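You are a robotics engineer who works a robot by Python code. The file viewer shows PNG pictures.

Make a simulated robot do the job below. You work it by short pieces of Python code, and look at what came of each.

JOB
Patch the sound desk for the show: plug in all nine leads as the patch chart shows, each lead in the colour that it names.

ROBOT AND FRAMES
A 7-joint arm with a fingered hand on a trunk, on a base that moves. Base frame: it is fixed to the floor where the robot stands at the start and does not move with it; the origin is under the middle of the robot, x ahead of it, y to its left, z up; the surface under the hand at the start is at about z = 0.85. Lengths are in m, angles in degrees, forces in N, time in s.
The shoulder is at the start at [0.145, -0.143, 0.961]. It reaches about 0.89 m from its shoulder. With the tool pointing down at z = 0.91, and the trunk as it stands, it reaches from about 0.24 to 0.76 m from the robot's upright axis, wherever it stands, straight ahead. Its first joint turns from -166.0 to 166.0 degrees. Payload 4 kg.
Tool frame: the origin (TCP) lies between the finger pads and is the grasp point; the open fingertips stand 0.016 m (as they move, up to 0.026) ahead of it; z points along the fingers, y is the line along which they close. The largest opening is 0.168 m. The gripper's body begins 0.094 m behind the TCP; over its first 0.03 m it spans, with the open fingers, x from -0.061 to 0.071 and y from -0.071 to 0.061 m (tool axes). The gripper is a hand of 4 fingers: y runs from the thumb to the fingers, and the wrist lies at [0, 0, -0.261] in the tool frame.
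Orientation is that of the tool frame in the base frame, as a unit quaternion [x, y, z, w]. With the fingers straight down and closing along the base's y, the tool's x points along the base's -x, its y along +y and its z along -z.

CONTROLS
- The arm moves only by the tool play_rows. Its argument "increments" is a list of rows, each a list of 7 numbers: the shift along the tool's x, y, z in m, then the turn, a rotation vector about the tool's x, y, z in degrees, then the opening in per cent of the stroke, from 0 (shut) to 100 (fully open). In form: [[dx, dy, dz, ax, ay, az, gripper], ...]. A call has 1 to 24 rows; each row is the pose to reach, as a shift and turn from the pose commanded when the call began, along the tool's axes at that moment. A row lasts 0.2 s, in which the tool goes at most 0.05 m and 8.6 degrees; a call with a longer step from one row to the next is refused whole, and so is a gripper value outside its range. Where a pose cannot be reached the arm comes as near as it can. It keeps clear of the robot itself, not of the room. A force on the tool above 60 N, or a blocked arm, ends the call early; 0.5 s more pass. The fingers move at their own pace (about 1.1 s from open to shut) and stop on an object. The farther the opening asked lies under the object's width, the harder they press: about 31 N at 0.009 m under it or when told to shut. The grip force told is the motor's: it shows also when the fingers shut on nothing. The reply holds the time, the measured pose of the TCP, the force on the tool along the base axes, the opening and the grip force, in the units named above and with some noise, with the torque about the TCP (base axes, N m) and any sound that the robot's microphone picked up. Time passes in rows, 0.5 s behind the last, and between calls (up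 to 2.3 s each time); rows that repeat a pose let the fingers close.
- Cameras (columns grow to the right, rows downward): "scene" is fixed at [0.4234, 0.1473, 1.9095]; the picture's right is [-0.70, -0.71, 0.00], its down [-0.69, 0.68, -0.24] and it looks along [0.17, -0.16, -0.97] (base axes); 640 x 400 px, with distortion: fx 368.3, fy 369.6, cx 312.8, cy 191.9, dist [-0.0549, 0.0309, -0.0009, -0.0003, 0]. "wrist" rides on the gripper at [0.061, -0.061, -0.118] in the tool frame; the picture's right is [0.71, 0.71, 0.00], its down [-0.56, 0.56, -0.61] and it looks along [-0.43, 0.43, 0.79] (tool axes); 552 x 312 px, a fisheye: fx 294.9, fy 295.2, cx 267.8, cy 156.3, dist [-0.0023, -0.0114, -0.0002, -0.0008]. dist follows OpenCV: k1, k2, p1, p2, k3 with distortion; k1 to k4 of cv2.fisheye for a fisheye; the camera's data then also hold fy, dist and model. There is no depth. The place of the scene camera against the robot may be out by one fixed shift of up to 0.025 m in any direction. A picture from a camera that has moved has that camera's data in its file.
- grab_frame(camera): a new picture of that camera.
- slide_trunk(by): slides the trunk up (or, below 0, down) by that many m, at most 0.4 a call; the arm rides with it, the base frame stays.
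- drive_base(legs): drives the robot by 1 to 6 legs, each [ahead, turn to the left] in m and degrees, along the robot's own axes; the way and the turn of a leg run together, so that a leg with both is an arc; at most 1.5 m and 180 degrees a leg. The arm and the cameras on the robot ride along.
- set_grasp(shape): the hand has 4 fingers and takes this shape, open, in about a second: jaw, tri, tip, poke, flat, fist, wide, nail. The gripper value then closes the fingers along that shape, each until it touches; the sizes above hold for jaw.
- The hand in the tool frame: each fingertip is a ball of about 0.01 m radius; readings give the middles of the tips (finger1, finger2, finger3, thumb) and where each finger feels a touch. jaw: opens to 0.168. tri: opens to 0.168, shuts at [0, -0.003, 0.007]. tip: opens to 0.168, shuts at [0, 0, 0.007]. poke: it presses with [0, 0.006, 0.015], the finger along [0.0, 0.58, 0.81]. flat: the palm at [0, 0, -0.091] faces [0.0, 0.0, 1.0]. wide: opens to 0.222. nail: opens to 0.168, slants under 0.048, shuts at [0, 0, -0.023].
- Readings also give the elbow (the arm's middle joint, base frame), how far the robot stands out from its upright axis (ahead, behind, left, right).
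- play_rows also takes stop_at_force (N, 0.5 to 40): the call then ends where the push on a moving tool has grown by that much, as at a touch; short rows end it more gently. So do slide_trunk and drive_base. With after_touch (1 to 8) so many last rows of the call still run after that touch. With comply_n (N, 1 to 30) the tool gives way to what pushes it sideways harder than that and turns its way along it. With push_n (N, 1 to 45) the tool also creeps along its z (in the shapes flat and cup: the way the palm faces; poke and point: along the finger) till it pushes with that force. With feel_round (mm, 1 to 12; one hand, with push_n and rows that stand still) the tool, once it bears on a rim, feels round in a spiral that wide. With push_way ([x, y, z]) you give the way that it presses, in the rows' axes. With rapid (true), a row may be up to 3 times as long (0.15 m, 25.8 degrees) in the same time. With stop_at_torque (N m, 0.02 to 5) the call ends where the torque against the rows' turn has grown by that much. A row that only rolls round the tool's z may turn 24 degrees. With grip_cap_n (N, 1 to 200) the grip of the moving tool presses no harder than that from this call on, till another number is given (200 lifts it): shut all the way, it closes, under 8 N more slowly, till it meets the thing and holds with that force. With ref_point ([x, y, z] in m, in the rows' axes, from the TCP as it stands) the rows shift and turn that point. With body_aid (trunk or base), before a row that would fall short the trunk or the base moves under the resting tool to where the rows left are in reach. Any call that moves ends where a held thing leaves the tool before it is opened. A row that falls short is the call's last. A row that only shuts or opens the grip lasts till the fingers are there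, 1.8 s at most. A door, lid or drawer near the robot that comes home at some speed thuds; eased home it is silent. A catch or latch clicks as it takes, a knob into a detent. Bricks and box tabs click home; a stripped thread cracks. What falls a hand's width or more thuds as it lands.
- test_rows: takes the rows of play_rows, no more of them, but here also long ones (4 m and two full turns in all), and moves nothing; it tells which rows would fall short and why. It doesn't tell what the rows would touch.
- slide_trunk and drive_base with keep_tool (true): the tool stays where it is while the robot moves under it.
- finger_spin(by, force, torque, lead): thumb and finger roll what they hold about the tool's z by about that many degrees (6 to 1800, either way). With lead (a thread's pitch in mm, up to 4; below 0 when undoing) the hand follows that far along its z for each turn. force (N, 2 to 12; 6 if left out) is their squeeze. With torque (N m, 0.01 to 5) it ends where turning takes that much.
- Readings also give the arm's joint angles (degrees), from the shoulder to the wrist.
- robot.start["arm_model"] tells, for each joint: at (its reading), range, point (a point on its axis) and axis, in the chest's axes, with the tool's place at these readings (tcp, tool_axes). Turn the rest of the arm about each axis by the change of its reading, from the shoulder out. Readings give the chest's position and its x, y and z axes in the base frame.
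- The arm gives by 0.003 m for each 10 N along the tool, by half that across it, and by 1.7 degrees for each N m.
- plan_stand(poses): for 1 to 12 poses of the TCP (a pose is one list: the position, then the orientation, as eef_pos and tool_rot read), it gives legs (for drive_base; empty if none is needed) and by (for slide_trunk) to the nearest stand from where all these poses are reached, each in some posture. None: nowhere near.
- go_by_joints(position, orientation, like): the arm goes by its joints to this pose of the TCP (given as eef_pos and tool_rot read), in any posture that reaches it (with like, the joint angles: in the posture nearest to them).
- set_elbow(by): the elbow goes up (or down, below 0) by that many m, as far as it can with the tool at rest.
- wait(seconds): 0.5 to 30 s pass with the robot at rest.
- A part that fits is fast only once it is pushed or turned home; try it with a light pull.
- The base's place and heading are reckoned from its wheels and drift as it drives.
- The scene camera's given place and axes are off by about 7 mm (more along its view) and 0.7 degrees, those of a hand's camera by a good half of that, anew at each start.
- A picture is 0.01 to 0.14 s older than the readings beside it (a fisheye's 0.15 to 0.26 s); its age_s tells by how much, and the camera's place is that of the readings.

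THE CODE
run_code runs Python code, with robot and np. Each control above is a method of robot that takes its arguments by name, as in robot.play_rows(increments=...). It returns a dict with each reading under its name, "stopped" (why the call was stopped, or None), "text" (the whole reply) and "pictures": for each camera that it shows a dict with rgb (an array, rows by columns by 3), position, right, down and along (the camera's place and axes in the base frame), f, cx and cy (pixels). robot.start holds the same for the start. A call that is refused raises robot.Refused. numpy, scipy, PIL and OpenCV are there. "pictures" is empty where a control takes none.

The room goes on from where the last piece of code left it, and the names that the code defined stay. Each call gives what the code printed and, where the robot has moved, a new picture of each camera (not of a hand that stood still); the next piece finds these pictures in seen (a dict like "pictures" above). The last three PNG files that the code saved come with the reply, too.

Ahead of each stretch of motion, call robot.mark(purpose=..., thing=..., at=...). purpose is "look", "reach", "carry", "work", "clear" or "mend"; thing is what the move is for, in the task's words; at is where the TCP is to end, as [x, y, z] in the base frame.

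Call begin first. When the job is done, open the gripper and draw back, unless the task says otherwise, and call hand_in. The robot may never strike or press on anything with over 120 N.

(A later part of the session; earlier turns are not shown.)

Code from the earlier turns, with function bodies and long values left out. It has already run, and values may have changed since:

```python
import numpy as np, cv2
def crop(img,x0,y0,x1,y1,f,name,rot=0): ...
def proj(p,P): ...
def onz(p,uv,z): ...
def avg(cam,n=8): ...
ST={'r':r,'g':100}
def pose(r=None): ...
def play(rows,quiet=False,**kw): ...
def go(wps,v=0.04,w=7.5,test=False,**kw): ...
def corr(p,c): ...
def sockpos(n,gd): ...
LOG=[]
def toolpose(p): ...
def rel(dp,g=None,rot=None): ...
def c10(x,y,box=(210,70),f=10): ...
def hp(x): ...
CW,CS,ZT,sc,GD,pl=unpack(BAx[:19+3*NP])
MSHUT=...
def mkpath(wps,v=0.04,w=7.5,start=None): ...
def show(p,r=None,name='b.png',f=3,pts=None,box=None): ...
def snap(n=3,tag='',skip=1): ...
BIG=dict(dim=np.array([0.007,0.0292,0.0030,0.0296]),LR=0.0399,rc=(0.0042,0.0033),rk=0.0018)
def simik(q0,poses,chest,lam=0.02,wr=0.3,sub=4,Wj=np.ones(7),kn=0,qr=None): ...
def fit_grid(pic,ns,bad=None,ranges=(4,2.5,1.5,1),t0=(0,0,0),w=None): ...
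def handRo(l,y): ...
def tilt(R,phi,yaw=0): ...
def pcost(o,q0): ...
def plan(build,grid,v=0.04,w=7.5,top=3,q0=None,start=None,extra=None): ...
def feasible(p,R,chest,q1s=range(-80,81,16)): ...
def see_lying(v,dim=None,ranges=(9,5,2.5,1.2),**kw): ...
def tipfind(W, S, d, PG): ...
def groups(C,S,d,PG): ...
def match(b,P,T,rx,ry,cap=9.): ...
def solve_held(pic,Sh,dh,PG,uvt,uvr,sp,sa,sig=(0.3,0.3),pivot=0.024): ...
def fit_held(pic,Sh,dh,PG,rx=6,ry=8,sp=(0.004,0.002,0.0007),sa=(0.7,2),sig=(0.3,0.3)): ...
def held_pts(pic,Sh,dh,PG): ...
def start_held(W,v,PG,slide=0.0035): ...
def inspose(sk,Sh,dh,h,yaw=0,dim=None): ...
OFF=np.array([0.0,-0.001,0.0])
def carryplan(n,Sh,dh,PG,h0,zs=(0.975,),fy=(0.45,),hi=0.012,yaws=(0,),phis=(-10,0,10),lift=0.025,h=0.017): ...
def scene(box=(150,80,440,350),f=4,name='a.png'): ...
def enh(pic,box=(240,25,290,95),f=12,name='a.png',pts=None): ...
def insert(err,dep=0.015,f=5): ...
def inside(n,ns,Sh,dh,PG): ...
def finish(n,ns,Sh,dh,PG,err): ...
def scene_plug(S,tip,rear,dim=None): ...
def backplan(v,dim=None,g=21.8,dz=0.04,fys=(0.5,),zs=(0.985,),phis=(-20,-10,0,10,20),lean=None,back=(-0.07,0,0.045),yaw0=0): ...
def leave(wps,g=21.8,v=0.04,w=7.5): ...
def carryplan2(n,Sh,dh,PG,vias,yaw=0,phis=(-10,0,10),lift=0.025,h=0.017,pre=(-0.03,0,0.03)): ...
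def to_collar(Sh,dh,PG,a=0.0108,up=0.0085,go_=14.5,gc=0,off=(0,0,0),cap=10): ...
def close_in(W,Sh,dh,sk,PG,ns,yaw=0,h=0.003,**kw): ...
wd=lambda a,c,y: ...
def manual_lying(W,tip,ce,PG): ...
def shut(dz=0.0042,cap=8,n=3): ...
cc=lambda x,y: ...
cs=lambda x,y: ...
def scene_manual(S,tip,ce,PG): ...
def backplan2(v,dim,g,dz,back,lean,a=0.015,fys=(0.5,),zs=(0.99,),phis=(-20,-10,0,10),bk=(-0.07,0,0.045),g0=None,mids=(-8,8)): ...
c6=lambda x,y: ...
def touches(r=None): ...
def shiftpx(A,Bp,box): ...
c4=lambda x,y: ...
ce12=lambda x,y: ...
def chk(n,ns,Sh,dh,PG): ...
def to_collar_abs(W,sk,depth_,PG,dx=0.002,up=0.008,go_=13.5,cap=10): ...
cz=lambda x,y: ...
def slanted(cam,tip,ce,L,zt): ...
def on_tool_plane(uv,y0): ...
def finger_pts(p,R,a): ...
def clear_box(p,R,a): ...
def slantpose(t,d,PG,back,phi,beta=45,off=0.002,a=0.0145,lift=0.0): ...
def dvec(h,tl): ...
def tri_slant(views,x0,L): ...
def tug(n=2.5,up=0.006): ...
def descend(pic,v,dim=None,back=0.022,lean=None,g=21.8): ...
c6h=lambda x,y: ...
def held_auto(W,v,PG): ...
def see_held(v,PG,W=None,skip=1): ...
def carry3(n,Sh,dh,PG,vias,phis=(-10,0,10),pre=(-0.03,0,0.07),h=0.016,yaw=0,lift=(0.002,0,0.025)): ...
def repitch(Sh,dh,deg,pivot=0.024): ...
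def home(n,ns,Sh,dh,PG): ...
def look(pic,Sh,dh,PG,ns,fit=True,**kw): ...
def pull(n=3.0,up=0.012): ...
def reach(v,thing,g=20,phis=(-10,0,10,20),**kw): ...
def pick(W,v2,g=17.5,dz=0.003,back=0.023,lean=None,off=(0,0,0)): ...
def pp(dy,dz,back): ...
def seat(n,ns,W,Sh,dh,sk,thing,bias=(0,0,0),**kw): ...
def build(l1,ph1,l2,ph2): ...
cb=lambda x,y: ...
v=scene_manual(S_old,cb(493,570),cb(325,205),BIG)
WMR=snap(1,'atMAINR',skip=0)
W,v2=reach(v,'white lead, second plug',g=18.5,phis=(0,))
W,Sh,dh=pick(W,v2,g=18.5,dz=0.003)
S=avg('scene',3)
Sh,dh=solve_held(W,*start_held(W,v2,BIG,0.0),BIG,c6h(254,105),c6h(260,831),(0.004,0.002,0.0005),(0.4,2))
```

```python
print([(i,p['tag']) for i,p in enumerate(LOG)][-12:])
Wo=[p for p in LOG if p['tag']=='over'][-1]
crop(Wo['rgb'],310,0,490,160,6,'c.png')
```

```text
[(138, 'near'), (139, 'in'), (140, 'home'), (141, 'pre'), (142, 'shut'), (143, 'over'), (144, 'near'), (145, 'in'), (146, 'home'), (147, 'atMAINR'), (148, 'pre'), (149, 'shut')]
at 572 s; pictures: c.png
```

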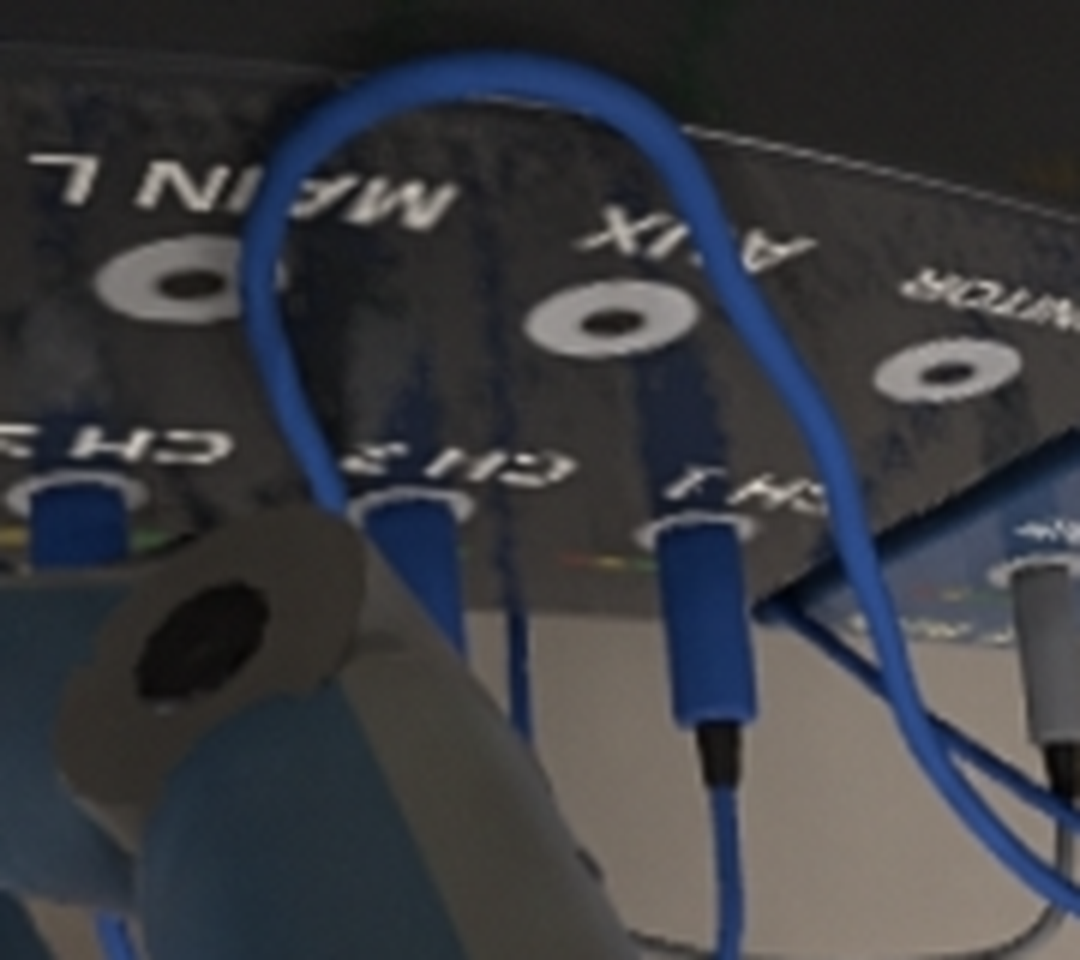

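```python
from scipy.interpolate import splprep,splev
def dens(P,n=400):
    tck,u=splprep(np.array(P,float).T,s=0,k=2); return np.array(splev(np.linspace(0,1,n),tck)).T
tw=[c10(x,y,(310,0),6) for x,y in [(332,505),(300,430),(268,345),(258,280),(268,215),(305,150),(370,102),(440,76),(510,70),(590,88),(660,135),(700,205),(735,285),(785,365),(825,440),(848,520),(878,610),(905,700),(950,780),(1020,860),(1075,905)]]
ts=[c10(x,y,(215,150),12) for x,y in [(80,232),(160,283),(250,340),(340,385),(430,412),(510,447),(580,480),(630,520),(662,575),(645,625),(595,662),(520,660),(440,664),(350,657),(270,646),(195,645),(110,668),(40,700),(0,735)]]
bw=corr(Wo,CW); bs=corr(S,CS)
# local offset of the scene picture from the rings
off=np.mean([c10(*uv,(215,150),12)-proj(bs,sockpos(n,GD)) for n,uv in (('MAINL',(553,428)),('AUX',(393,580)),('MON',(233,733)))],0); print(off)
sk0,x0,_,_=fit_grid(Wo,['MAINR','AUX','MON'],MSHUT,t0=OFF)
DW=dens(tw); DS=dens(ts,60)-off
for i,uv in enumerate(DS):
    zs=np.linspace(0.9037,0.98,154); P=np.array([onz(bs,uv,z) for z in zs]); U_=proj(bw,P+x0[:3])
    D=np.linalg.norm(U_[:,None]-DW[None],axis=2); k=np.unravel_index(D.argmin(),D.shape)
    if i%2==0: print(i,((P[k[0]]-sockpos('MAINL',GD))*1000).round(1),((P[k[0]]-sockpos('AUX',GD))*1000).round(1),k[1],D.min().round(1))
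```

```text
[ 0.0172 -0.0878]
0 [113.4  46.9   0. ] [113.5  -3.1   0. ] 0 16.6
2 [101.9  44.2   0. ] [102.   -5.8   0. ] 0 13.1
4 [90.5 41.5  0. ] [90.5 -8.5  0. ] 0 9.3
6 [79.1 39.   0. ] [ 79.1 -11.    0. ] 0 5.3
8 [67.7 36.2  0. ] [ 67.8 -13.8   0. ] 1 1.9
10 [55.7 33.1  2.5] [ 55.8 -16.9   2.5] 3 0.1
12 [42.9 29.5  8.5] [ 43.  -20.5   8.5] 0 0.8
14 [31.6 24.6 12.5] [ 31.6 -25.4  12.5] 1 0.1
16 [23.6 18.7  6.5] [ 23.7 -31.3   6.5] 20 0.1
18 [12.  14.4 11. ] [ 12.  -35.6  11. ] 21 0.1
20 [-1.2 10.9 20. ] [ -1.1 -39.1  20. ] 13 0.3
22 [-13.6   7.3  27.5] [-13.6 -42.7  27.5] 6 0.0
24 [-17.8   2.6   3. ] [-17.8 -47.4   3. ] 69 0.3
26 [-29.4   1.8   3.5] [-29.3 -48.2   3.5] 84 0.2
28 [-41.    3.8   4. ] [-41.  -46.2   4. ] 104 0.3
30 [-47.8  11.9   2.5] [-47.7 -38.1   2.5] 134 0.3
32 [-49.5  23.2   3.5] [-49.5 -26.8   3.5] 165 0.2
34 [-49.9  33.8  22.5] [-49.9 -16.2  22.5] 230 0.1
36 [-40.3  40.8  17.5] [-40.3  -9.2  17.5] 231 0.0
38 [-33.   48.8  18.5] [-33.   -1.2  18.5] 246 0.2
40 [-27.4  57.   24.5] [-27.4   7.   24.5] 270 0.1
42 [-26.9  64.5  52.9] [-26.9  14.5  52.9] 344 0.2
44 [-7.6 71.1 12.5] [-7.5 21.1 12.5] 263 0.1
46 [-7.3 77.5 42.4] [-7.2 27.5 42.4] 330 0.2
48 [ 2.4 84.5 37.4] [ 2.4 34.5 37.4] 325 0.3
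50 [19.7 93.1  4. ] [19.7 43.1  4. ] 271 0.2
52 [ 11.1 100.9  50.9] [11.1 50.9 50.9] 361 0.1
54 [ 13.8 110.2  56.4] [13.8 60.2 56.4] 377 0.3
56 [ 15.9 119.6  61.4] [16.  69.6 61.4] 391 0.3
58 [ 16.9 129.5  62.9] [16.9 79.5 62.9] 399 3.4
at 572 s; pictures: none, as the robot has not moved
```

```python
wps=carry3('MAINL',Sh,dh,BIG,[((0.525,0.005,1.0),12,-16),((0.62,0.055,1.07),-22,-6)],phis=(-10,0,10,20),pre=(-0.028,0,0.05))
r=ST['r']; ps=mkpath(wps,0.035,6.5); o=simik(np.array(r['joint angles']),ps,np.array(r['chest position']),sub=2); print(o.round(0))
P=np.array([p+R@(Sh-dh*0.04) for p,R,g in ps]); print(np.c_[P,np.linalg.norm(P-(sockpos('INL',GD)+[0,0,0.04]),axis=1)].round(3))
go(wps,v=0.035,w=6.5,test=True)
```

```text
cost 204 (0, 0) rows 20 end [-59.  73.  11. 131. -10.  -7. -56.   0.] max|q5| 10.0 min q4 102.0 max q6 83.0 err 0.0
[[-35.  56.  41. 102.   9.  81. -54.   0.]
 [-35.  56.  39. 103.   9.  83. -55.   0.]
 [-36.  56.  36. 104.  10.  83. -55.   0.]
 [-38.  59.  29. 106.   9.  81. -56.   0.]
 [-40.  62.  23. 107.   8.  80. -55.   0.]
 [-42.  63.  18. 107.   6.  79. -54.   0.]
 [-44.  65.  14. 107.   5.  77. -54.   0.]
 [-45.  66.  10. 107.   3.  75. -53.   0.]
 [-47.  68.   7. 107.  -1.  72. -51.   0.]
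 [-48.  69.   4. 107.  -4.  69. -49.   0.]
 [-50.  69.   1. 107.  -6.  66. -48.   0.]
 [-51.  69.  -1. 108.  -6.  61. -48.   0.]
 [-54.  69.  -2. 109.  -6.  55. -48.   0.]
 [-56.  70.  -4. 113.  -6.  46. -49.   0.]
 [-58.  72.  -4. 118.  -7.  35. -50.   0.]
 [-59.  73.  -2. 124.  -8.  21. -52.   0.]
 [-60.  74.   1. 129. -10.   9. -54.   0.]
 [-59.  74.   5. 130. -10.   3. -55.   0.]
 [-59.  73.   9. 130. -10.  -4. -55.   0.]
 [-59.  73.  11. 131. -10.  -7. -56.   0.]]
[[ 0.481 -0.007  0.864  0.286]
 [ 0.482 -0.007  0.875  0.282]
 [ 0.485 -0.007  0.89   0.277]
 [ 0.494 -0.007  0.91   0.267]
 [ 0.507 -0.006  0.933  0.255]
 [ 0.522 -0.006  0.957  0.243]
 [ 0.539 -0.005  0.98   0.234]
 [ 0.554 -0.003  0.999  0.228]
 [ 0.57   0.002  1.019  0.227]
 [ 0.587  0.01   1.038  0.231]
 [ 0.604  0.021  1.056  0.24 ]
 [ 0.621  0.034  1.071  0.25 ]
 [ 0.637  0.046  1.081  0.26 ]
 [ 0.65   0.057  1.083  0.267]
 [ 0.662  0.07   1.071  0.27 ]
 [ 0.673  0.081  1.051  0.27 ]
 [ 0.683  0.085  1.033  0.266]
 [ 0.693  0.085  1.016  0.26 ]
 [ 0.702  0.085  0.998  0.255]
 [ 0.706  0.085  0.989  0.253]]
20 every row is in reach
fingertips at the last pose, as now bent (base frame): [[0.688, 0.093, 0.956], [0.701, 0.099, 0.973], [0.701, 0.072, 0.973], [0.69, 0.081, 0.958]]
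at 575 s; pictures: scene, wrist
```

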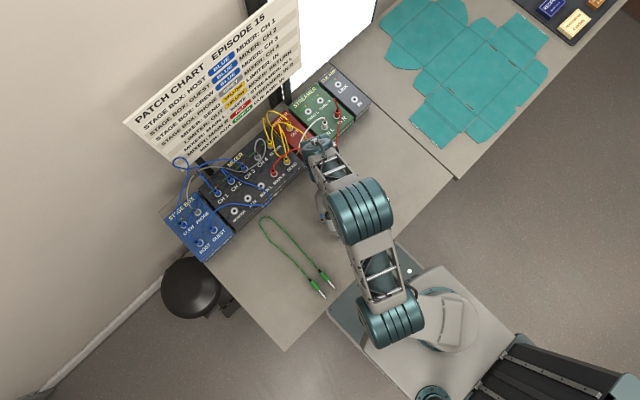

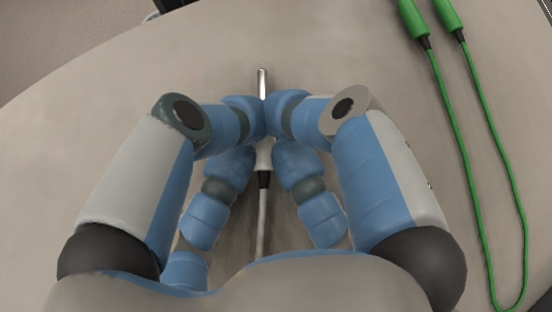

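```python
robot.mark(purpose='carry',thing='white lead, second plug to MIXER MAIN L',at=[float(x) for x in wps[-1][0]])
r=go(wps,v=0.035,w=6.5); touches()
W=snap(1,'over')
Sh0,dh0=Sh,dh
Sh,dh,sk,err=look(W,Sh,dh,BIG,['MAINL','AUX','MON'],sa=(0.1,2))
```

```text
t 580.5 stop: None | p [0.689, 0.0848, 0.9675] F [0.0, 0.2, -0.2] T [-0.01, -0.04, 0.02] gap 0.0061 gf 8.3 q [-59.0, 73.3, 11.4, 130.6, -10.6, -6.7, -56.2] chest z 1.101
    touch: [-, [-0.0059, 0.015, 0.007], [-0.0153, 0.006, 0.0056], -]
    joints allow a turn about the tool's z of: [220.0, -120.0]
   tips uwz [[7.6, 7.9, 6.5], [-13.4, 13.6, 4.6], [-13.2, -12.4, 5.8], [5.2, -5.0, 7.4]] ball h [108.  124.4 123.2 109. ] a_eff 13.0 
   touch offsets [(1, [2.7, -7.1, -0.8], 'theta', 6), (2, [1.2, 5.9, 1.5], 'theta', -15)]
   tip px [261.9  67.8] [0.  0.2] 0.38 rear px [262.7 187.3] [-0.2 -0.4] 0.55
   held: moved [ 0.1 -0.1  0.1] pitch,yaw [-0.   0.1] res [-0.  -0.9  0.   0.8] tip uwz [21.4 -1.  45. ] beta 45.7
   grid [ 0.4 -2.3  0.5] sd [0.4  0.05 0.21] [0.02 0.   0.06] (64, 0.09) | tip-socket mm [-1.8 -0.8 16.1] axis [ 0.001  0.003 -1.   ]
at 582 s; pictures: scene, wrist, b.png
```

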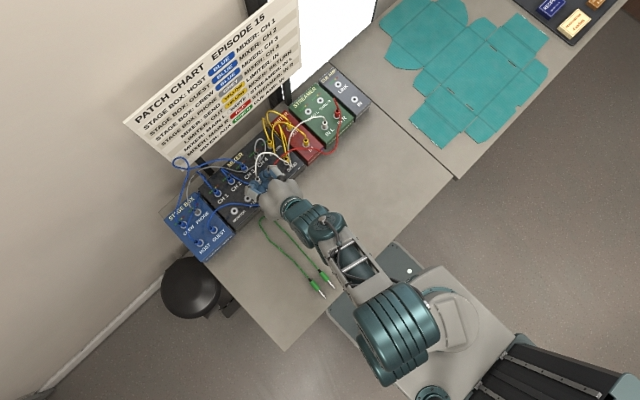

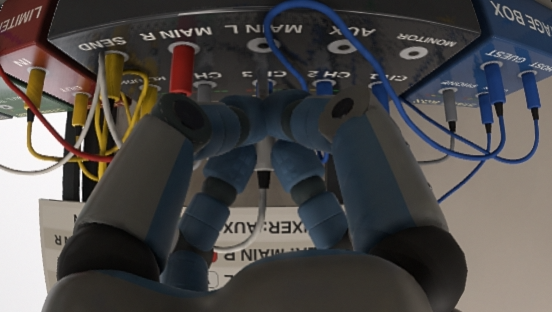

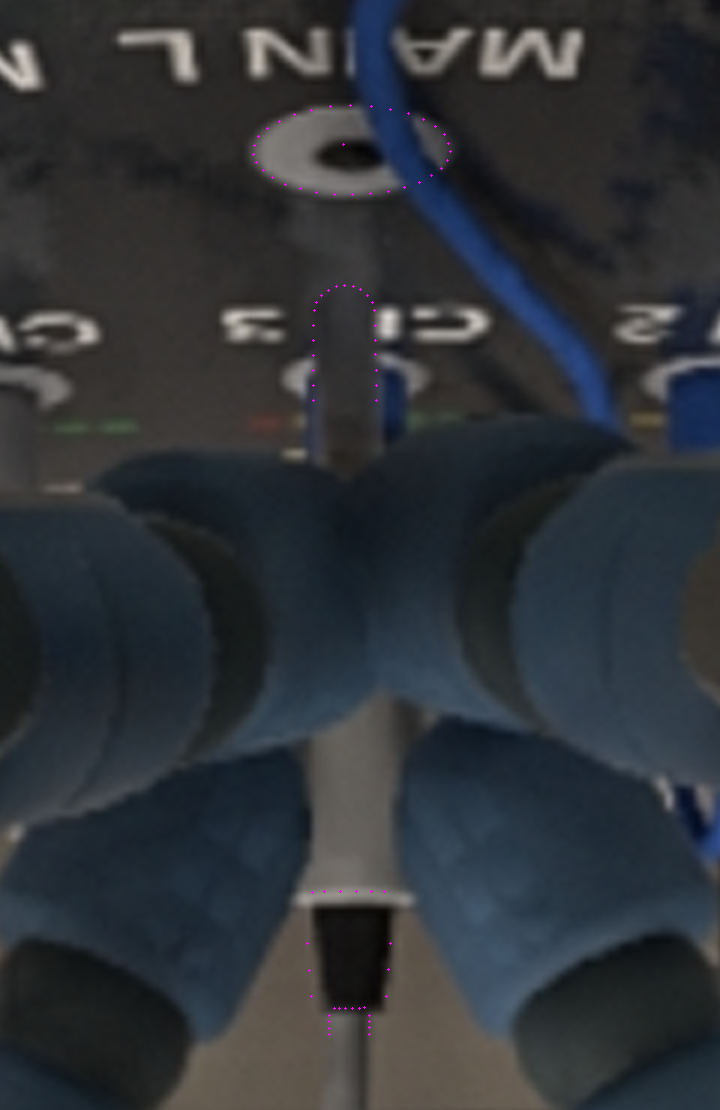

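```python
t2=[c10(x,y,(205,20),6) for x,y in [(378,0),(374,50),(384,105),(405,155),(440,205),(490,265),(545,325),(588,378),(603,425)]]
b2=corr(W,CW); _,x2,_,_=fit_grid(W,['MAINL','AUX','MON'],MSHUT,t0=OFF)
for uv in dens(t2,25):
    zs=np.linspace(0.9037,0.95,186); P=np.array([onz(b2,uv,z) for z in zs]); P=P-x2[:3]*[1,1,1]; U_=proj(bw,P+x0[:3])
    D=np.linalg.norm(U_[:,None]-DW[None,:120],axis=2); k=np.unravel_index(D.argmin(),D.shape); e=(P[k[0]]-sockpos('MAINL',GD))*1000
    print(e.round(1),'r',np.hypot(*e[:2]).round(1),k[1],D.min().round(1))
```

```text
[-34.1   2.5   3. ] r 34.2 93 0.2
[-30.3   2.3   2.7] r 30.3 87 0.1
[-26.7   2.2   2.7] r 26.8 82 0.2
[-23.    2.3   2.7] r 23.2 77 0.2
[-19.2   2.6   2.7] r 19.4 72 0.2
[-15.8   3.1   3. ] r 16.1 67 0.0
[-12.3   3.7   3.2] r 12.8 63 0.3
[-8.8  4.6  3.5] r 9.9 58 0.1
[-5.3  5.6  3.7] r 7.7 54 0.1
[-1.9  6.8  4. ] r 7.0 50 0.2
[2.  8.1 4. ] r 8.4 46 0.2
[5.4 9.6 4.2] r 11.0 42 0.1
[ 8.9 11.1  4.5] r 14.2 38 0.1
[12.5 12.7  4.7] r 17.8 34 0.1
[15.6 14.3  5.2] r 21.1 30 0.1
[18.7 16.   5.7] r 24.6 26 0.1
[22.5 17.9  6. ] r 28.7 22 0.1
[25.8 19.7  6.5] r 32.4 18 0.1
[29.2 21.6  7. ] r 36.3 14 0.2
[33.4 23.7  7.2] r 41.0 10 0.2
[37.3 25.8  7.7] r 45.3 6 0.3
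[40.9 27.8  8.5] r 49.4 2 0.2
[44.6 29.4  9.5] r 53.4 0 1.5
[50.4 31.  10. ] r 59.2 0 4.5
[54.3 32.  11.5] r 63.0 0 7.8
at 582 s; pictures: none, as the robot has not moved
```

```python
robot.mark(purpose='work',thing='white plug into MIXER MAIN L',at=[float(x) for x in pose()[0]-[0,0,0.03]])
W,Sh,dh,sk,err=close_in(W,Sh,dh,sk,BIG,['MAINL','AUX','MON'],h=0.0022,fit=False)
```

```text
t 583.1 stop: None | p [0.6904, 0.0879, 0.953] F [0.8, -0.2, -0.4] T [0.01, -0.01, 0.01] gap 0.0061 gf 8.4 q [-59.2, 72.6, 14.1, 130.7, -9.6, -9.7, -55.6] chest z 1.101
    touch: [-, [-0.0062, 0.0152, 0.007], [-0.015, 0.006, 0.0073], -]
    joints allow a turn about the tool's z of: [220.0, -120.0]
   grid [ 0.4 -1.5  1.1] sd [0.42 0.05 0.19] [0.05 0.   0.02] (63, 0.14) | tip-socket mm [0.1 0.5 2.2] axis [ 0.     0.004 -1.   ]
at 584 s; pictures: scene, wrist, b.png, c.png
```

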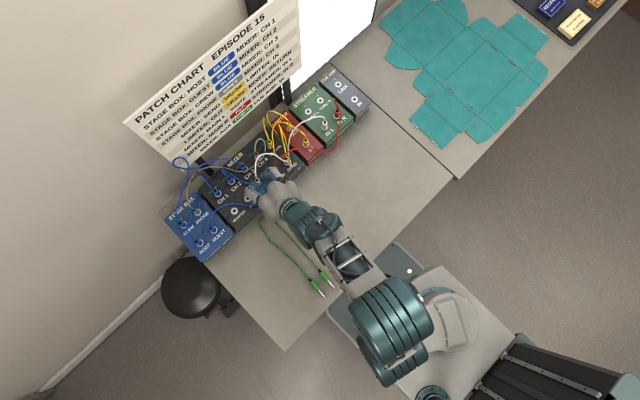

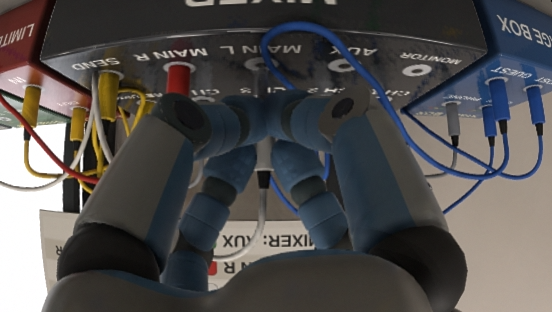

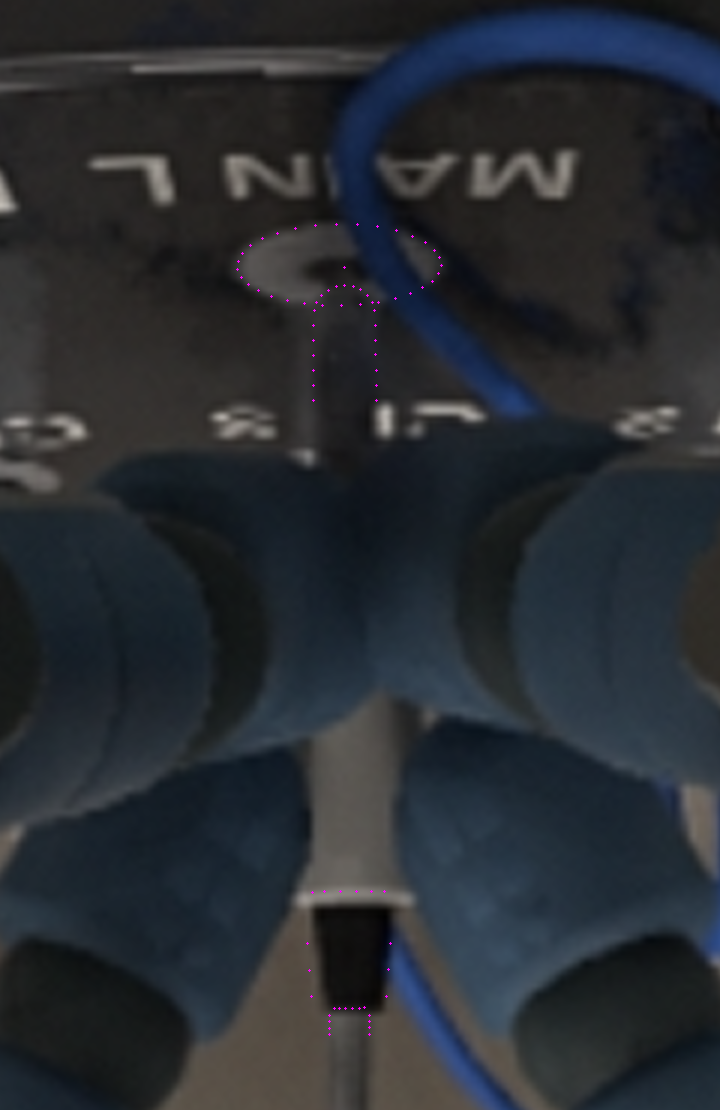

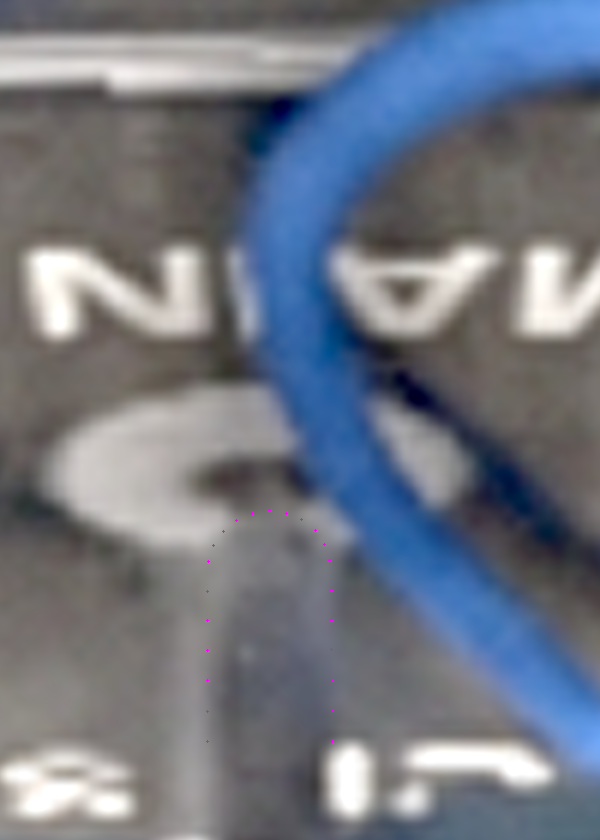

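```python
n_=np.array([-0.2,0.98,0])
r=play([rel(n_*s) for s in (0.003,0.0065,0.0095,0.0095)]+[rel(n_*0.0045),rel(-err*[1,1,0])],stop_at_force=3)
W=snap(1,'near',skip=1); Sh,dh,sk,err=look(W,Sh,dh,BIG,['MAINL','AUX','MON'],fit=False); enh(W,pts=held_pts(W,Sh,dh,BIG),name='c.png')
```

```text
t 587.9 stop: None | p [0.6904, 0.0872, 0.9527] F [-0.2, -0.2, -0.8] T [-0.02, -0.02, -0.02] gap 0.0061 gf 7.6 q [-59.0, 72.4, 13.8, 131.0, -9.7, -9.6, -55.6] chest z 1.101
    touch: [-, [-0.0061, 0.0148, 0.0066], [-0.0139, 0.006, 0.0076], -]
    joints allow a turn about the tool's z of: [220.0, -120.0]
   grid [ 0.9 -2.2  0.1] sd [0.39 0.05 0.18] [-0.07 -0.   -0.07] (63, 0.12) | tip-socket mm [-0.6  0.5  2.7] axis [ 0.     0.002 -1.   ]
at 589 s; pictures: scene, wrist, b.png, c.png
```

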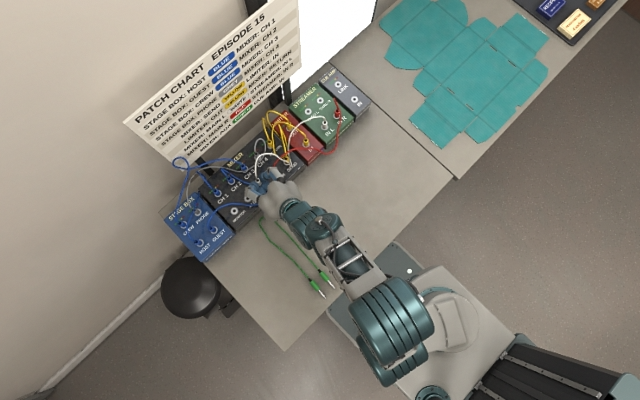

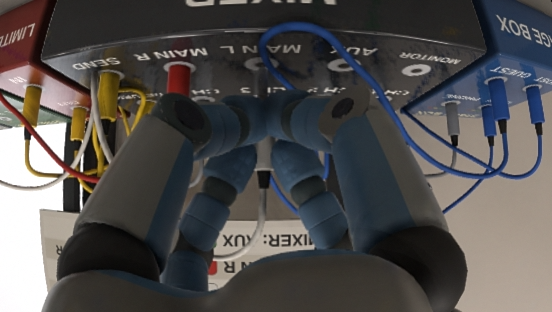

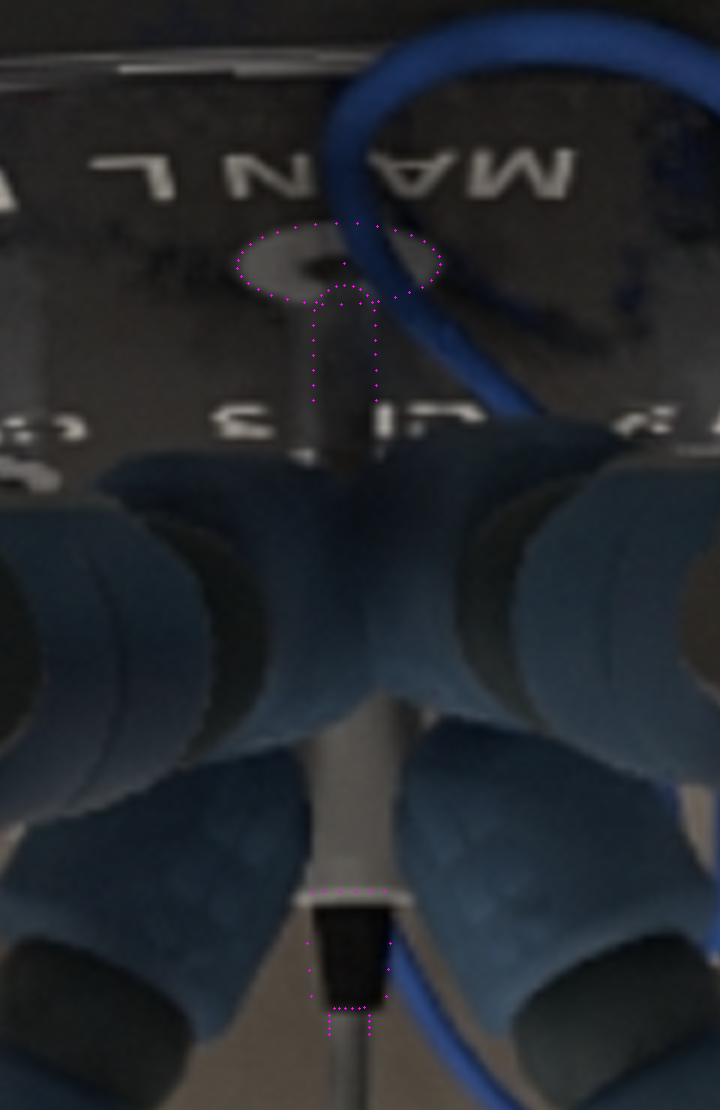

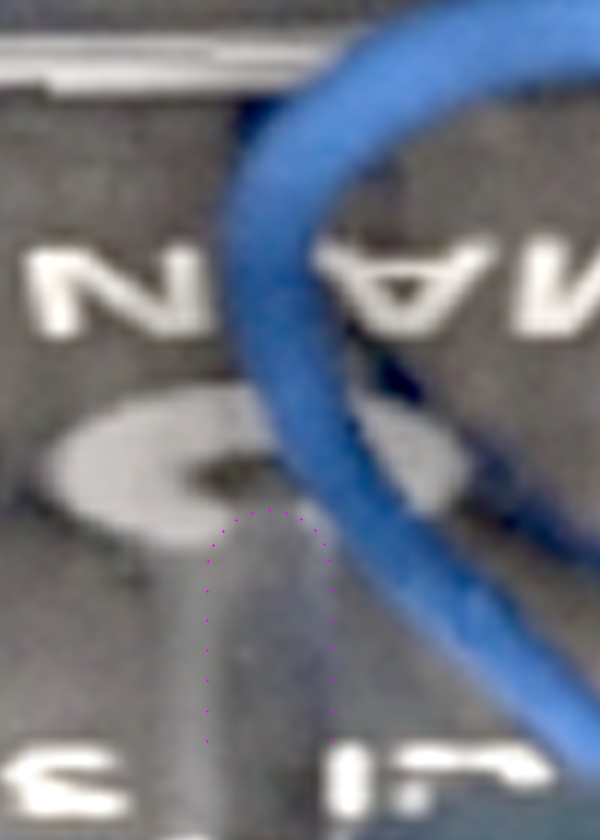

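```python
robot.mark(purpose='work',thing='blue cord off the MAIN L socket',at=[float(x) for x in pose()[0]+[-0.006,-0.02,0]])
e0=np.array([-0.0004,0.0005,0.0024])
path=[(-0.001,0.0,0.007),(-0.003,0.006,0.0095),(-0.005,0.0125,0.008),(-0.005,0.0145,0.004),(-0.005,0.0135,0.0018),(-0.005,0.008,0.0018),(-0.0055,0.002,0.0018),(-0.006,-0.004,0.0018),(-0.007,-0.010,0.0018),(-0.008,-0.016,0.0018),(-0.009,-0.021,0.0018)]
r=play([rel(np.array(p)-e0) for p in path],stop_at_force=3)
W=snap(1,'swept',skip=0); show(W,None,'b.png',f=5,box=(170,10,370,205),pts=held_pts(W,Sh,dh,BIG))
```

```text
t 592.6 stop: None | p [0.6817, 0.0655, 0.9526] F [-0.1, -0.8, 0.1] T [-0.04, 0.0, 0.01] gap 0.0061 gf 7.4 q [-56.1, 74.5, 12.5, 133.5, -13.2, -10.0, -60.0] chest z 1.101
    touch: [-, [-0.0061, 0.0149, 0.0063], [-0.0139, 0.0055, 0.0068], -]
    joints allow a turn about the tool's z of: [230.0, -110.0]
at 593 s; pictures: scene, wrist, b.png
```

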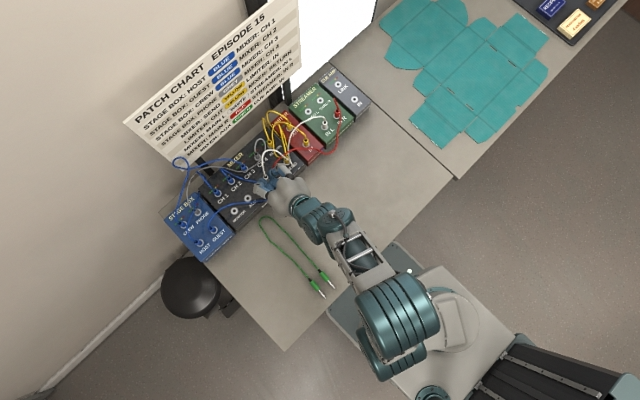

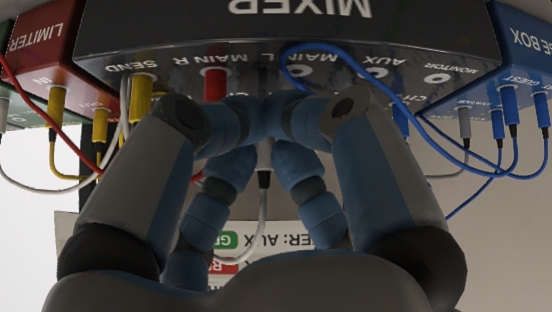

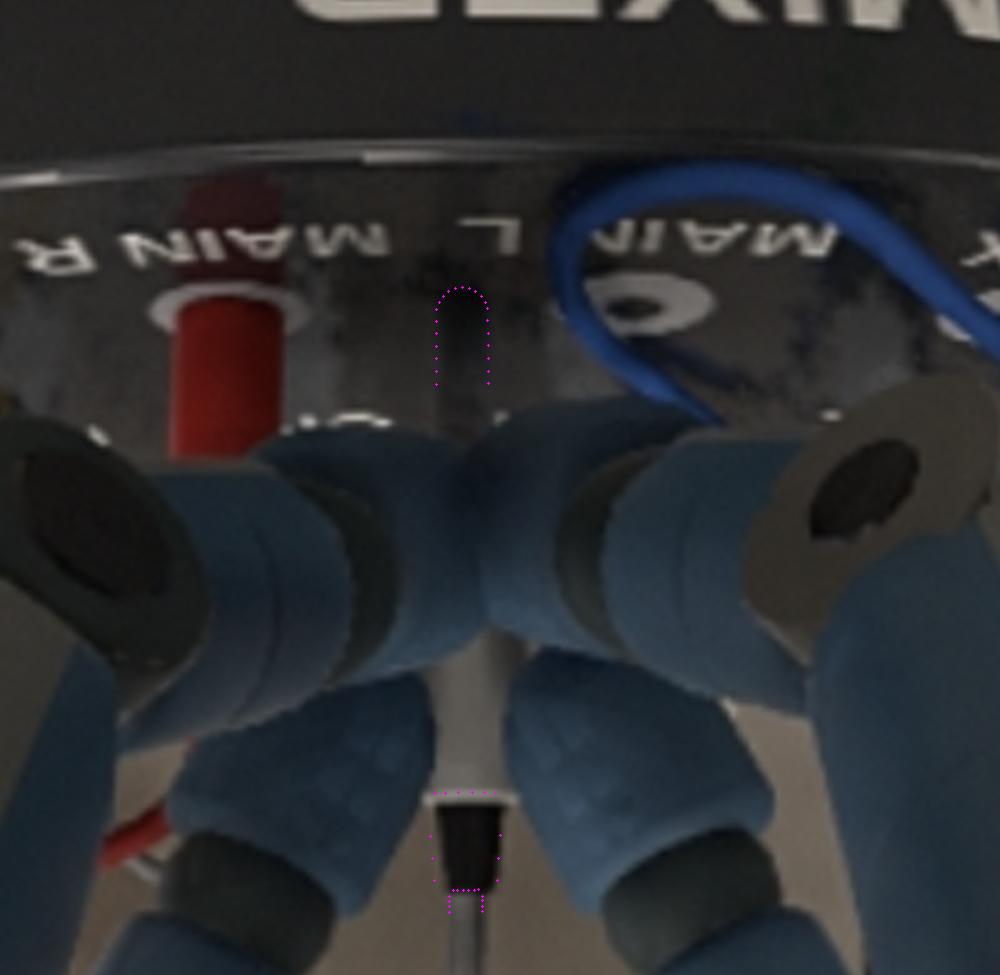

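```python
W=snap(4,'swept',skip=0); enh(W,box=(250,30,350,110),f=10,name='c.png'); S=avg('scene',3); crop(S['rgb'],205,150,285,225,12,'b.png')
```

```text
at 599 s; pictures: c.png, b.png
```

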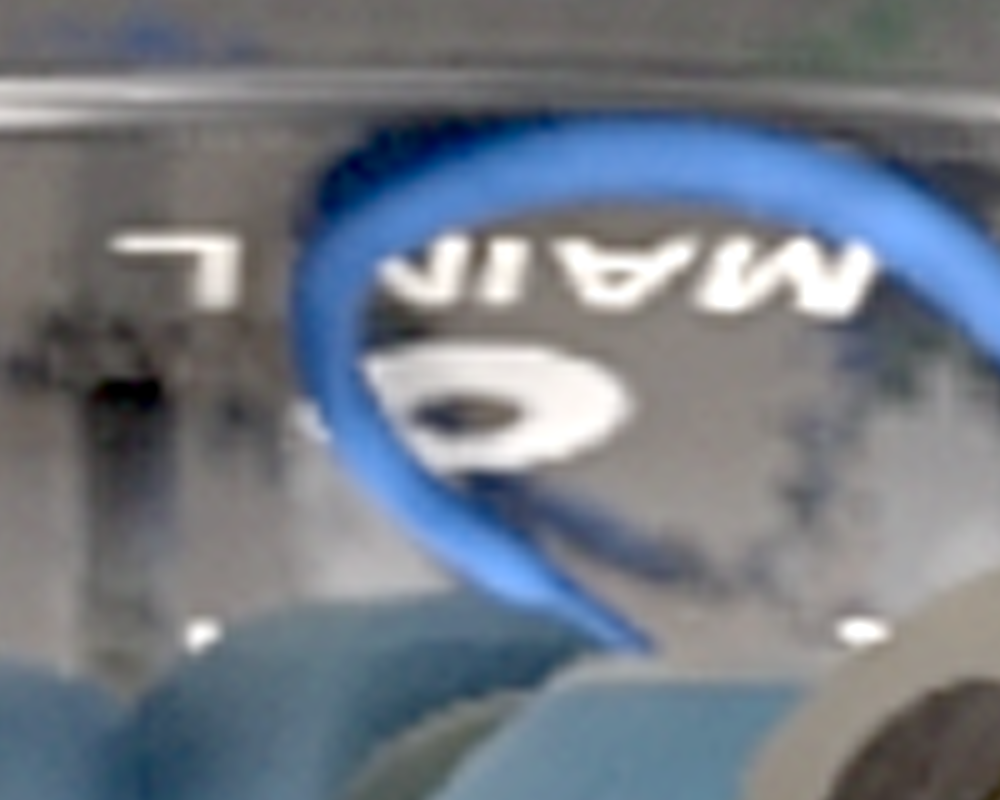

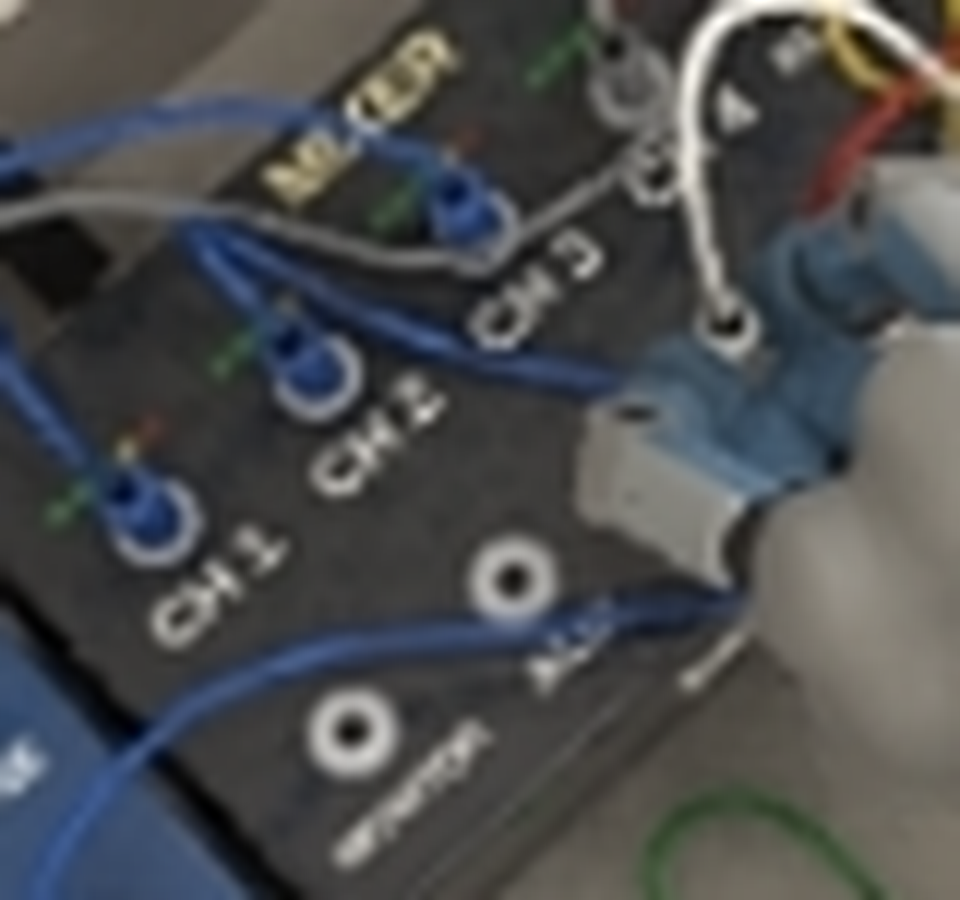

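```python
b2=corr(W,CW); _,x2,sd,q=fit_grid(W,['MAINL','MON'],MSHUT,t0=OFF); print(x2.round(4),q)
sk=sockpos('MAINL',GD)+x2[:3]; print(proj(b2,sk),c10(466,410,(250,30),10))
ce=lambda x,y:c10(x,y,(250,30),10)
t2=[ce(*p) for p in [(1000,315),(900,220),(780,175),(650,158),(530,170),(420,205),(345,255),(326,330),(345,420),(400,487),(480,555),(560,610),(630,655)]]
rf=dens([ce(*p) for p in [(440,470),(490,490),(560,520),(630,555),(700,577)]],100)
for uv in dens(t2,25):
    hs=np.linspace(0.001,0.012,56); P=np.array([onz(b2,uv,sk[2]+h) for h in hs]); M=P.copy(); M[:,2]=sk[2]-hs
    D=np.linalg.norm(proj(b2,M)[:,None]-rf[None],axis=2); k=np.unravel_index(D.argmin(),D.shape)
    e=(onz(b2,uv,sk[2]+0.002)-sk)*1000
    print('h2:',e.round(1),'| mirror',((P[k[0]]-sk)*1000).round(1),D.min().round(1))
p,R=toolpose(W); print('tip',((p+R@(Sh+dh*0.0296)-sk)*1000).round(1))
bs=corr(S,CS)
for uv in [(190,225),(280,280),(370,320),(460,355),(540,370),(615,382)]:
    print([((onz(bs,c10(*uv,(205,150),12),0.9037+h)-sockpos('MAINL',GD))*1000).round(0).tolist() for h in (0.004,0.01,0.03)])
```

```text
[ 0.0004 -0.0016  0.0006 -0.0017  0.     -0.0046] (50, 0.12)
[295.5914  70.5214] [296.15  70.55]
h2: [-20.6  28.7   2. ] | mirror [-18.4  29.4   1. ] 41.7
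h2: [-26.   25.4   2. ] | mirror [-23.9  26.    1. ] 42.7
h2: [-30.1  22.2   2. ] | mirror [-28.1  22.8   1. ] 43.4
h2: [-33.1  19.1   2. ] | mirror [-31.1  19.6   1. ] 43.8
h2: [-35.2  16.1   2. ] | mirror [-33.2  16.6   1. ] 44.0
h2: [-36.6  13.1   2. ] | mirror [-34.7  13.6   1. ] 43.7
h2: [-37.6  10.3   2. ] | mirror [-35.7  10.7   1. ] 42.3
h2: [-38.1   7.6   2. ] | mirror [-36.2   7.9   1. ] 40.8
h2: [-38.    4.9   2. ] | mirror [-36.1   5.3   1. ] 38.9
h2: [-37.4   2.4   2. ] | mirror [-35.5   2.7   1. ] 36.6
h2: [-36.3  -0.1   2. ] | mirror [-34.3   0.1   1. ] 34.2
h2: [-34.7  -2.5   2. ] | mirror [-32.7  -2.3   1. ] 32.0
h2: [-32.4  -4.9   2. ] | mirror [-30.4  -4.7   1. ] 30.0
h2: [-29.5  -7.2   2. ] | mirror [-27.5  -7.    1. ] 28.3
h2: [-24.9  -8.7   2. ] | mirror [-22.8  -8.6   1. ] 25.7
h2: [-18.   -9.1   2. ] | mirror [-15.8  -8.9   1. ] 21.5
h2: [-10.4  -8.6   2. ] | mirror [-8.1 -8.5  1. ] 17.0
h2: [-2.7 -7.2  2. ] | mirror [-0.3 -7.1  1. ] 12.2
h2: [ 4.3 -4.9  2. ] | mirror [ 6.8 -4.7  1. ] 7.2
h2: [10.9 -2.   2. ] | mirror [13.  -1.9  1.2] 2.5
h2: [17.4  1.1  2. ] | mirror [16.9  1.1  2.2] 0.0
h2: [23.8  4.6  2. ] | mirror [21.6  4.3  2.8] 0.1
h2: [30.1  8.3  2. ] | mirror [26.1  7.8  3.4] 0.2
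h2: [36.6 12.3  2. ] | mirror [31.2 11.6  3.8] 0.2
h2: [43.4 16.6  2. ] | mirror [37.2 15.6  4. ] 0.1
tip [ -7.8 -20.5   1.2]
[[115.0, 47.0, 4.0], [113.0, 47.0, 10.0], [105.0, 48.0, 30.0]]
[[90.0, 41.0, 4.0], [88.0, 41.0, 10.0], [80.0, 42.0, 30.0]]
[[68.0, 32.0, 4.0], [66.0, 33.0, 10.0], [59.0, 33.0, 30.0]]
[[47.0, 23.0, 4.0], [45.0, 23.0, 10.0], [39.0, 24.0, 30.0]]
[[31.0, 12.0, 4.0], [30.0, 13.0, 10.0], [23.0, 14.0, 30.0]]
[[17.0, 2.0, 4.0], [15.0, 2.0, 10.0], [9.0, 3.0, 30.0]]
at 599 s; pictures: none, as the robot has not moved
```

```python
e0=p+R@(Sh+dh*0.0296)-sk
robot.mark(purpose='work',thing='blue cord off the MAIN L socket',at=[float(x) for x in pose()[0]-e0+[0,0,0.0025]])
path=np.array([(-6.5,-18,5.5),(-3,-11,8),(1,-3,8),(4,2.8,6),(4.6,3.6,3),(4.6,3.4,0.8),(6,0.2,0.8),(7.6,-3.5,0.8),(9.2,-7.2,0.8),(9.2,-7.2,0.8),(5,-2,1.8),(0,0,2.6)])/1000
r=play([rel(p_-e0) for p_ in path],stop_at_force=3)
W=snap(1,'near',skip=1); Sh,dh,sk,err=look(W,Sh,dh,BIG,['MAINL','MON'],fit=False); enh(W,pts=held_pts(W,Sh,dh,BIG),name='c.png')
```

```text
t 602.7 stop: None | p [0.6886, 0.0851, 0.9533] F [-0.6, -0.2, -0.5] T [0.01, 0.03, -0.01] gap 0.006 gf 8.0 q [-57.7, 71.3, 13.2, 131.8, -9.8, -9.9, -55.8] chest z 1.101
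    touch: [-, [-0.006, 0.0148, 0.0075], [-0.0137, 0.0063, 0.0064], -]
    joints allow a turn about the tool's z of: [220.0, -120.0]
   grid [ 1.  -1.6  0.6] sd [0.62 0.08 0.29] [0.01 0.   0.12] (43, 0.1) | tip-socket mm [-1.2 -1.2  2.7] axis [ 0.002  0.002 -1.   ]
at 604 s; pictures: scene, wrist, b.png, c.png
```

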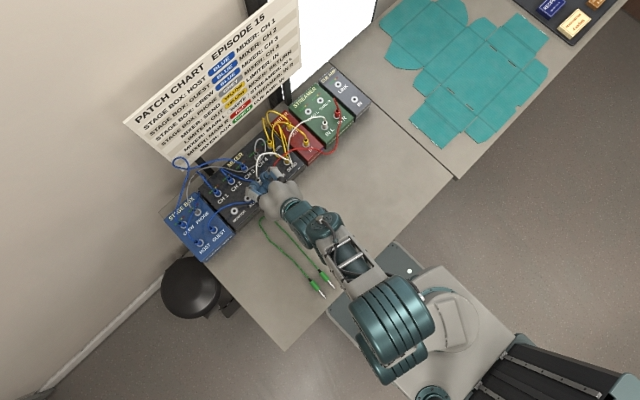

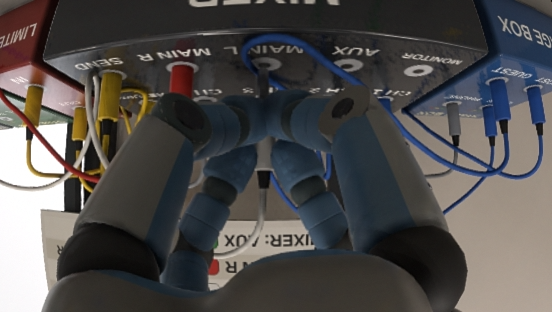

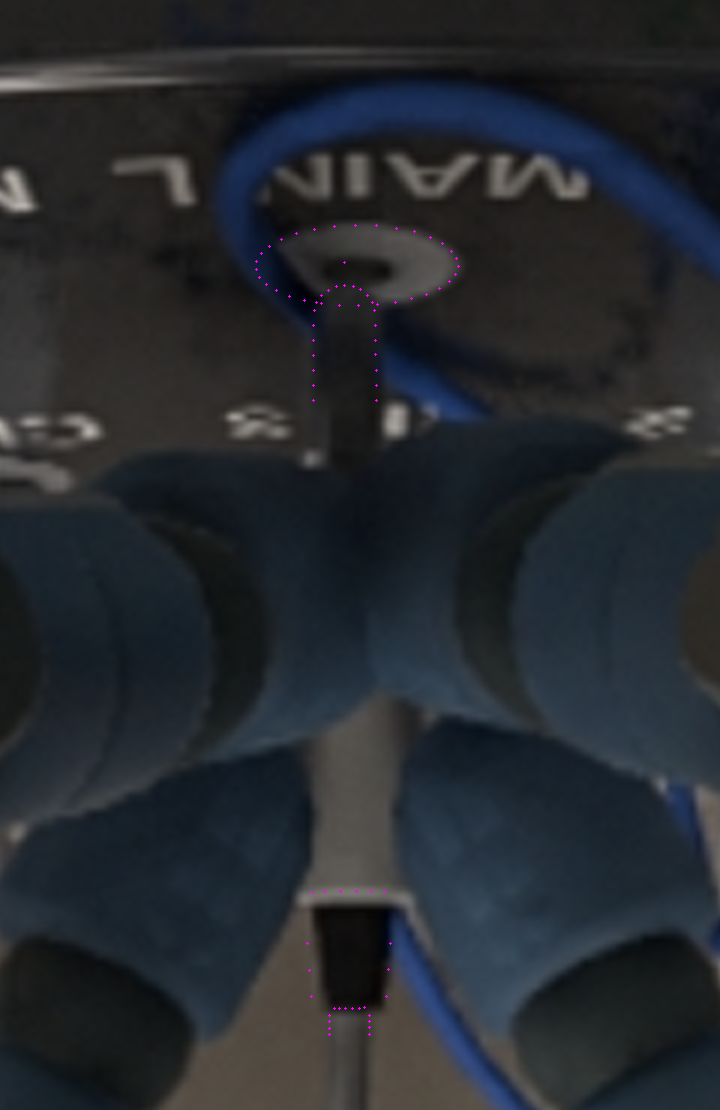

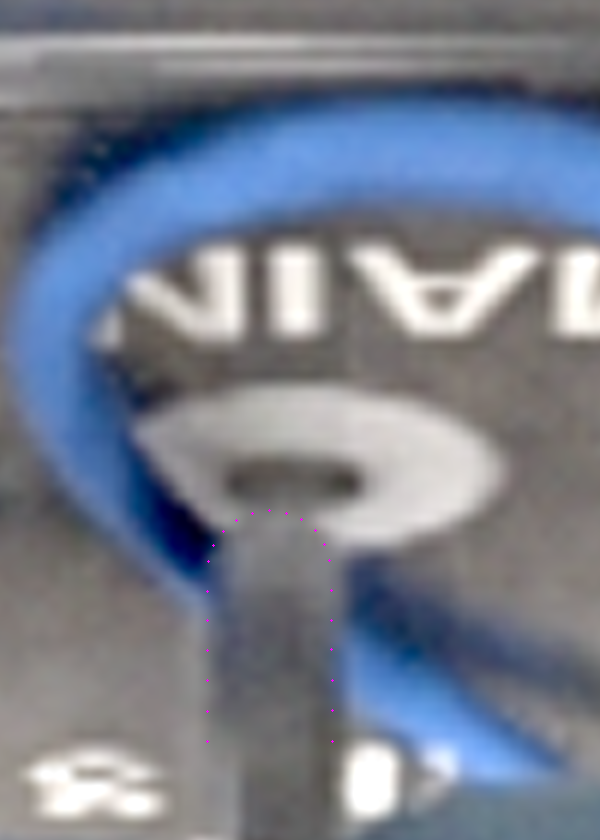

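```python
W=snap(4,'near',skip=0); Sh2,dh2,sk,err=look(W,Sh,dh,BIG,['MAINL','MON'],fit=False); enh(W,box=(238,40,292,100),f=16,name='c.png',pts=held_pts(W,Sh,dh,BIG))
b2=corr(W,CW)
th=np.radians(np.arange(0,360,6)); C=lambda r_,h:np.c_[sk[0]+r_*np.cos(th),sk[1]+r_*np.sin(th),np.full(len(th),sk[2]+h)]
enh(W,box=(238,40,292,100),f=16,name='b.png',pts=np.concatenate([proj(b2,C(0.009,0.002))]))
```

```text
grid [ 0.9 -1.7  0.6] sd [0.63 0.08 0.29] [-0.02 -0.    0.08] (41, 0.09) | tip-socket mm [-1.1 -1.1  2.6] axis [ 0.002  0.002 -1.   ]
at 607 s; pictures: c.png, b.png
```

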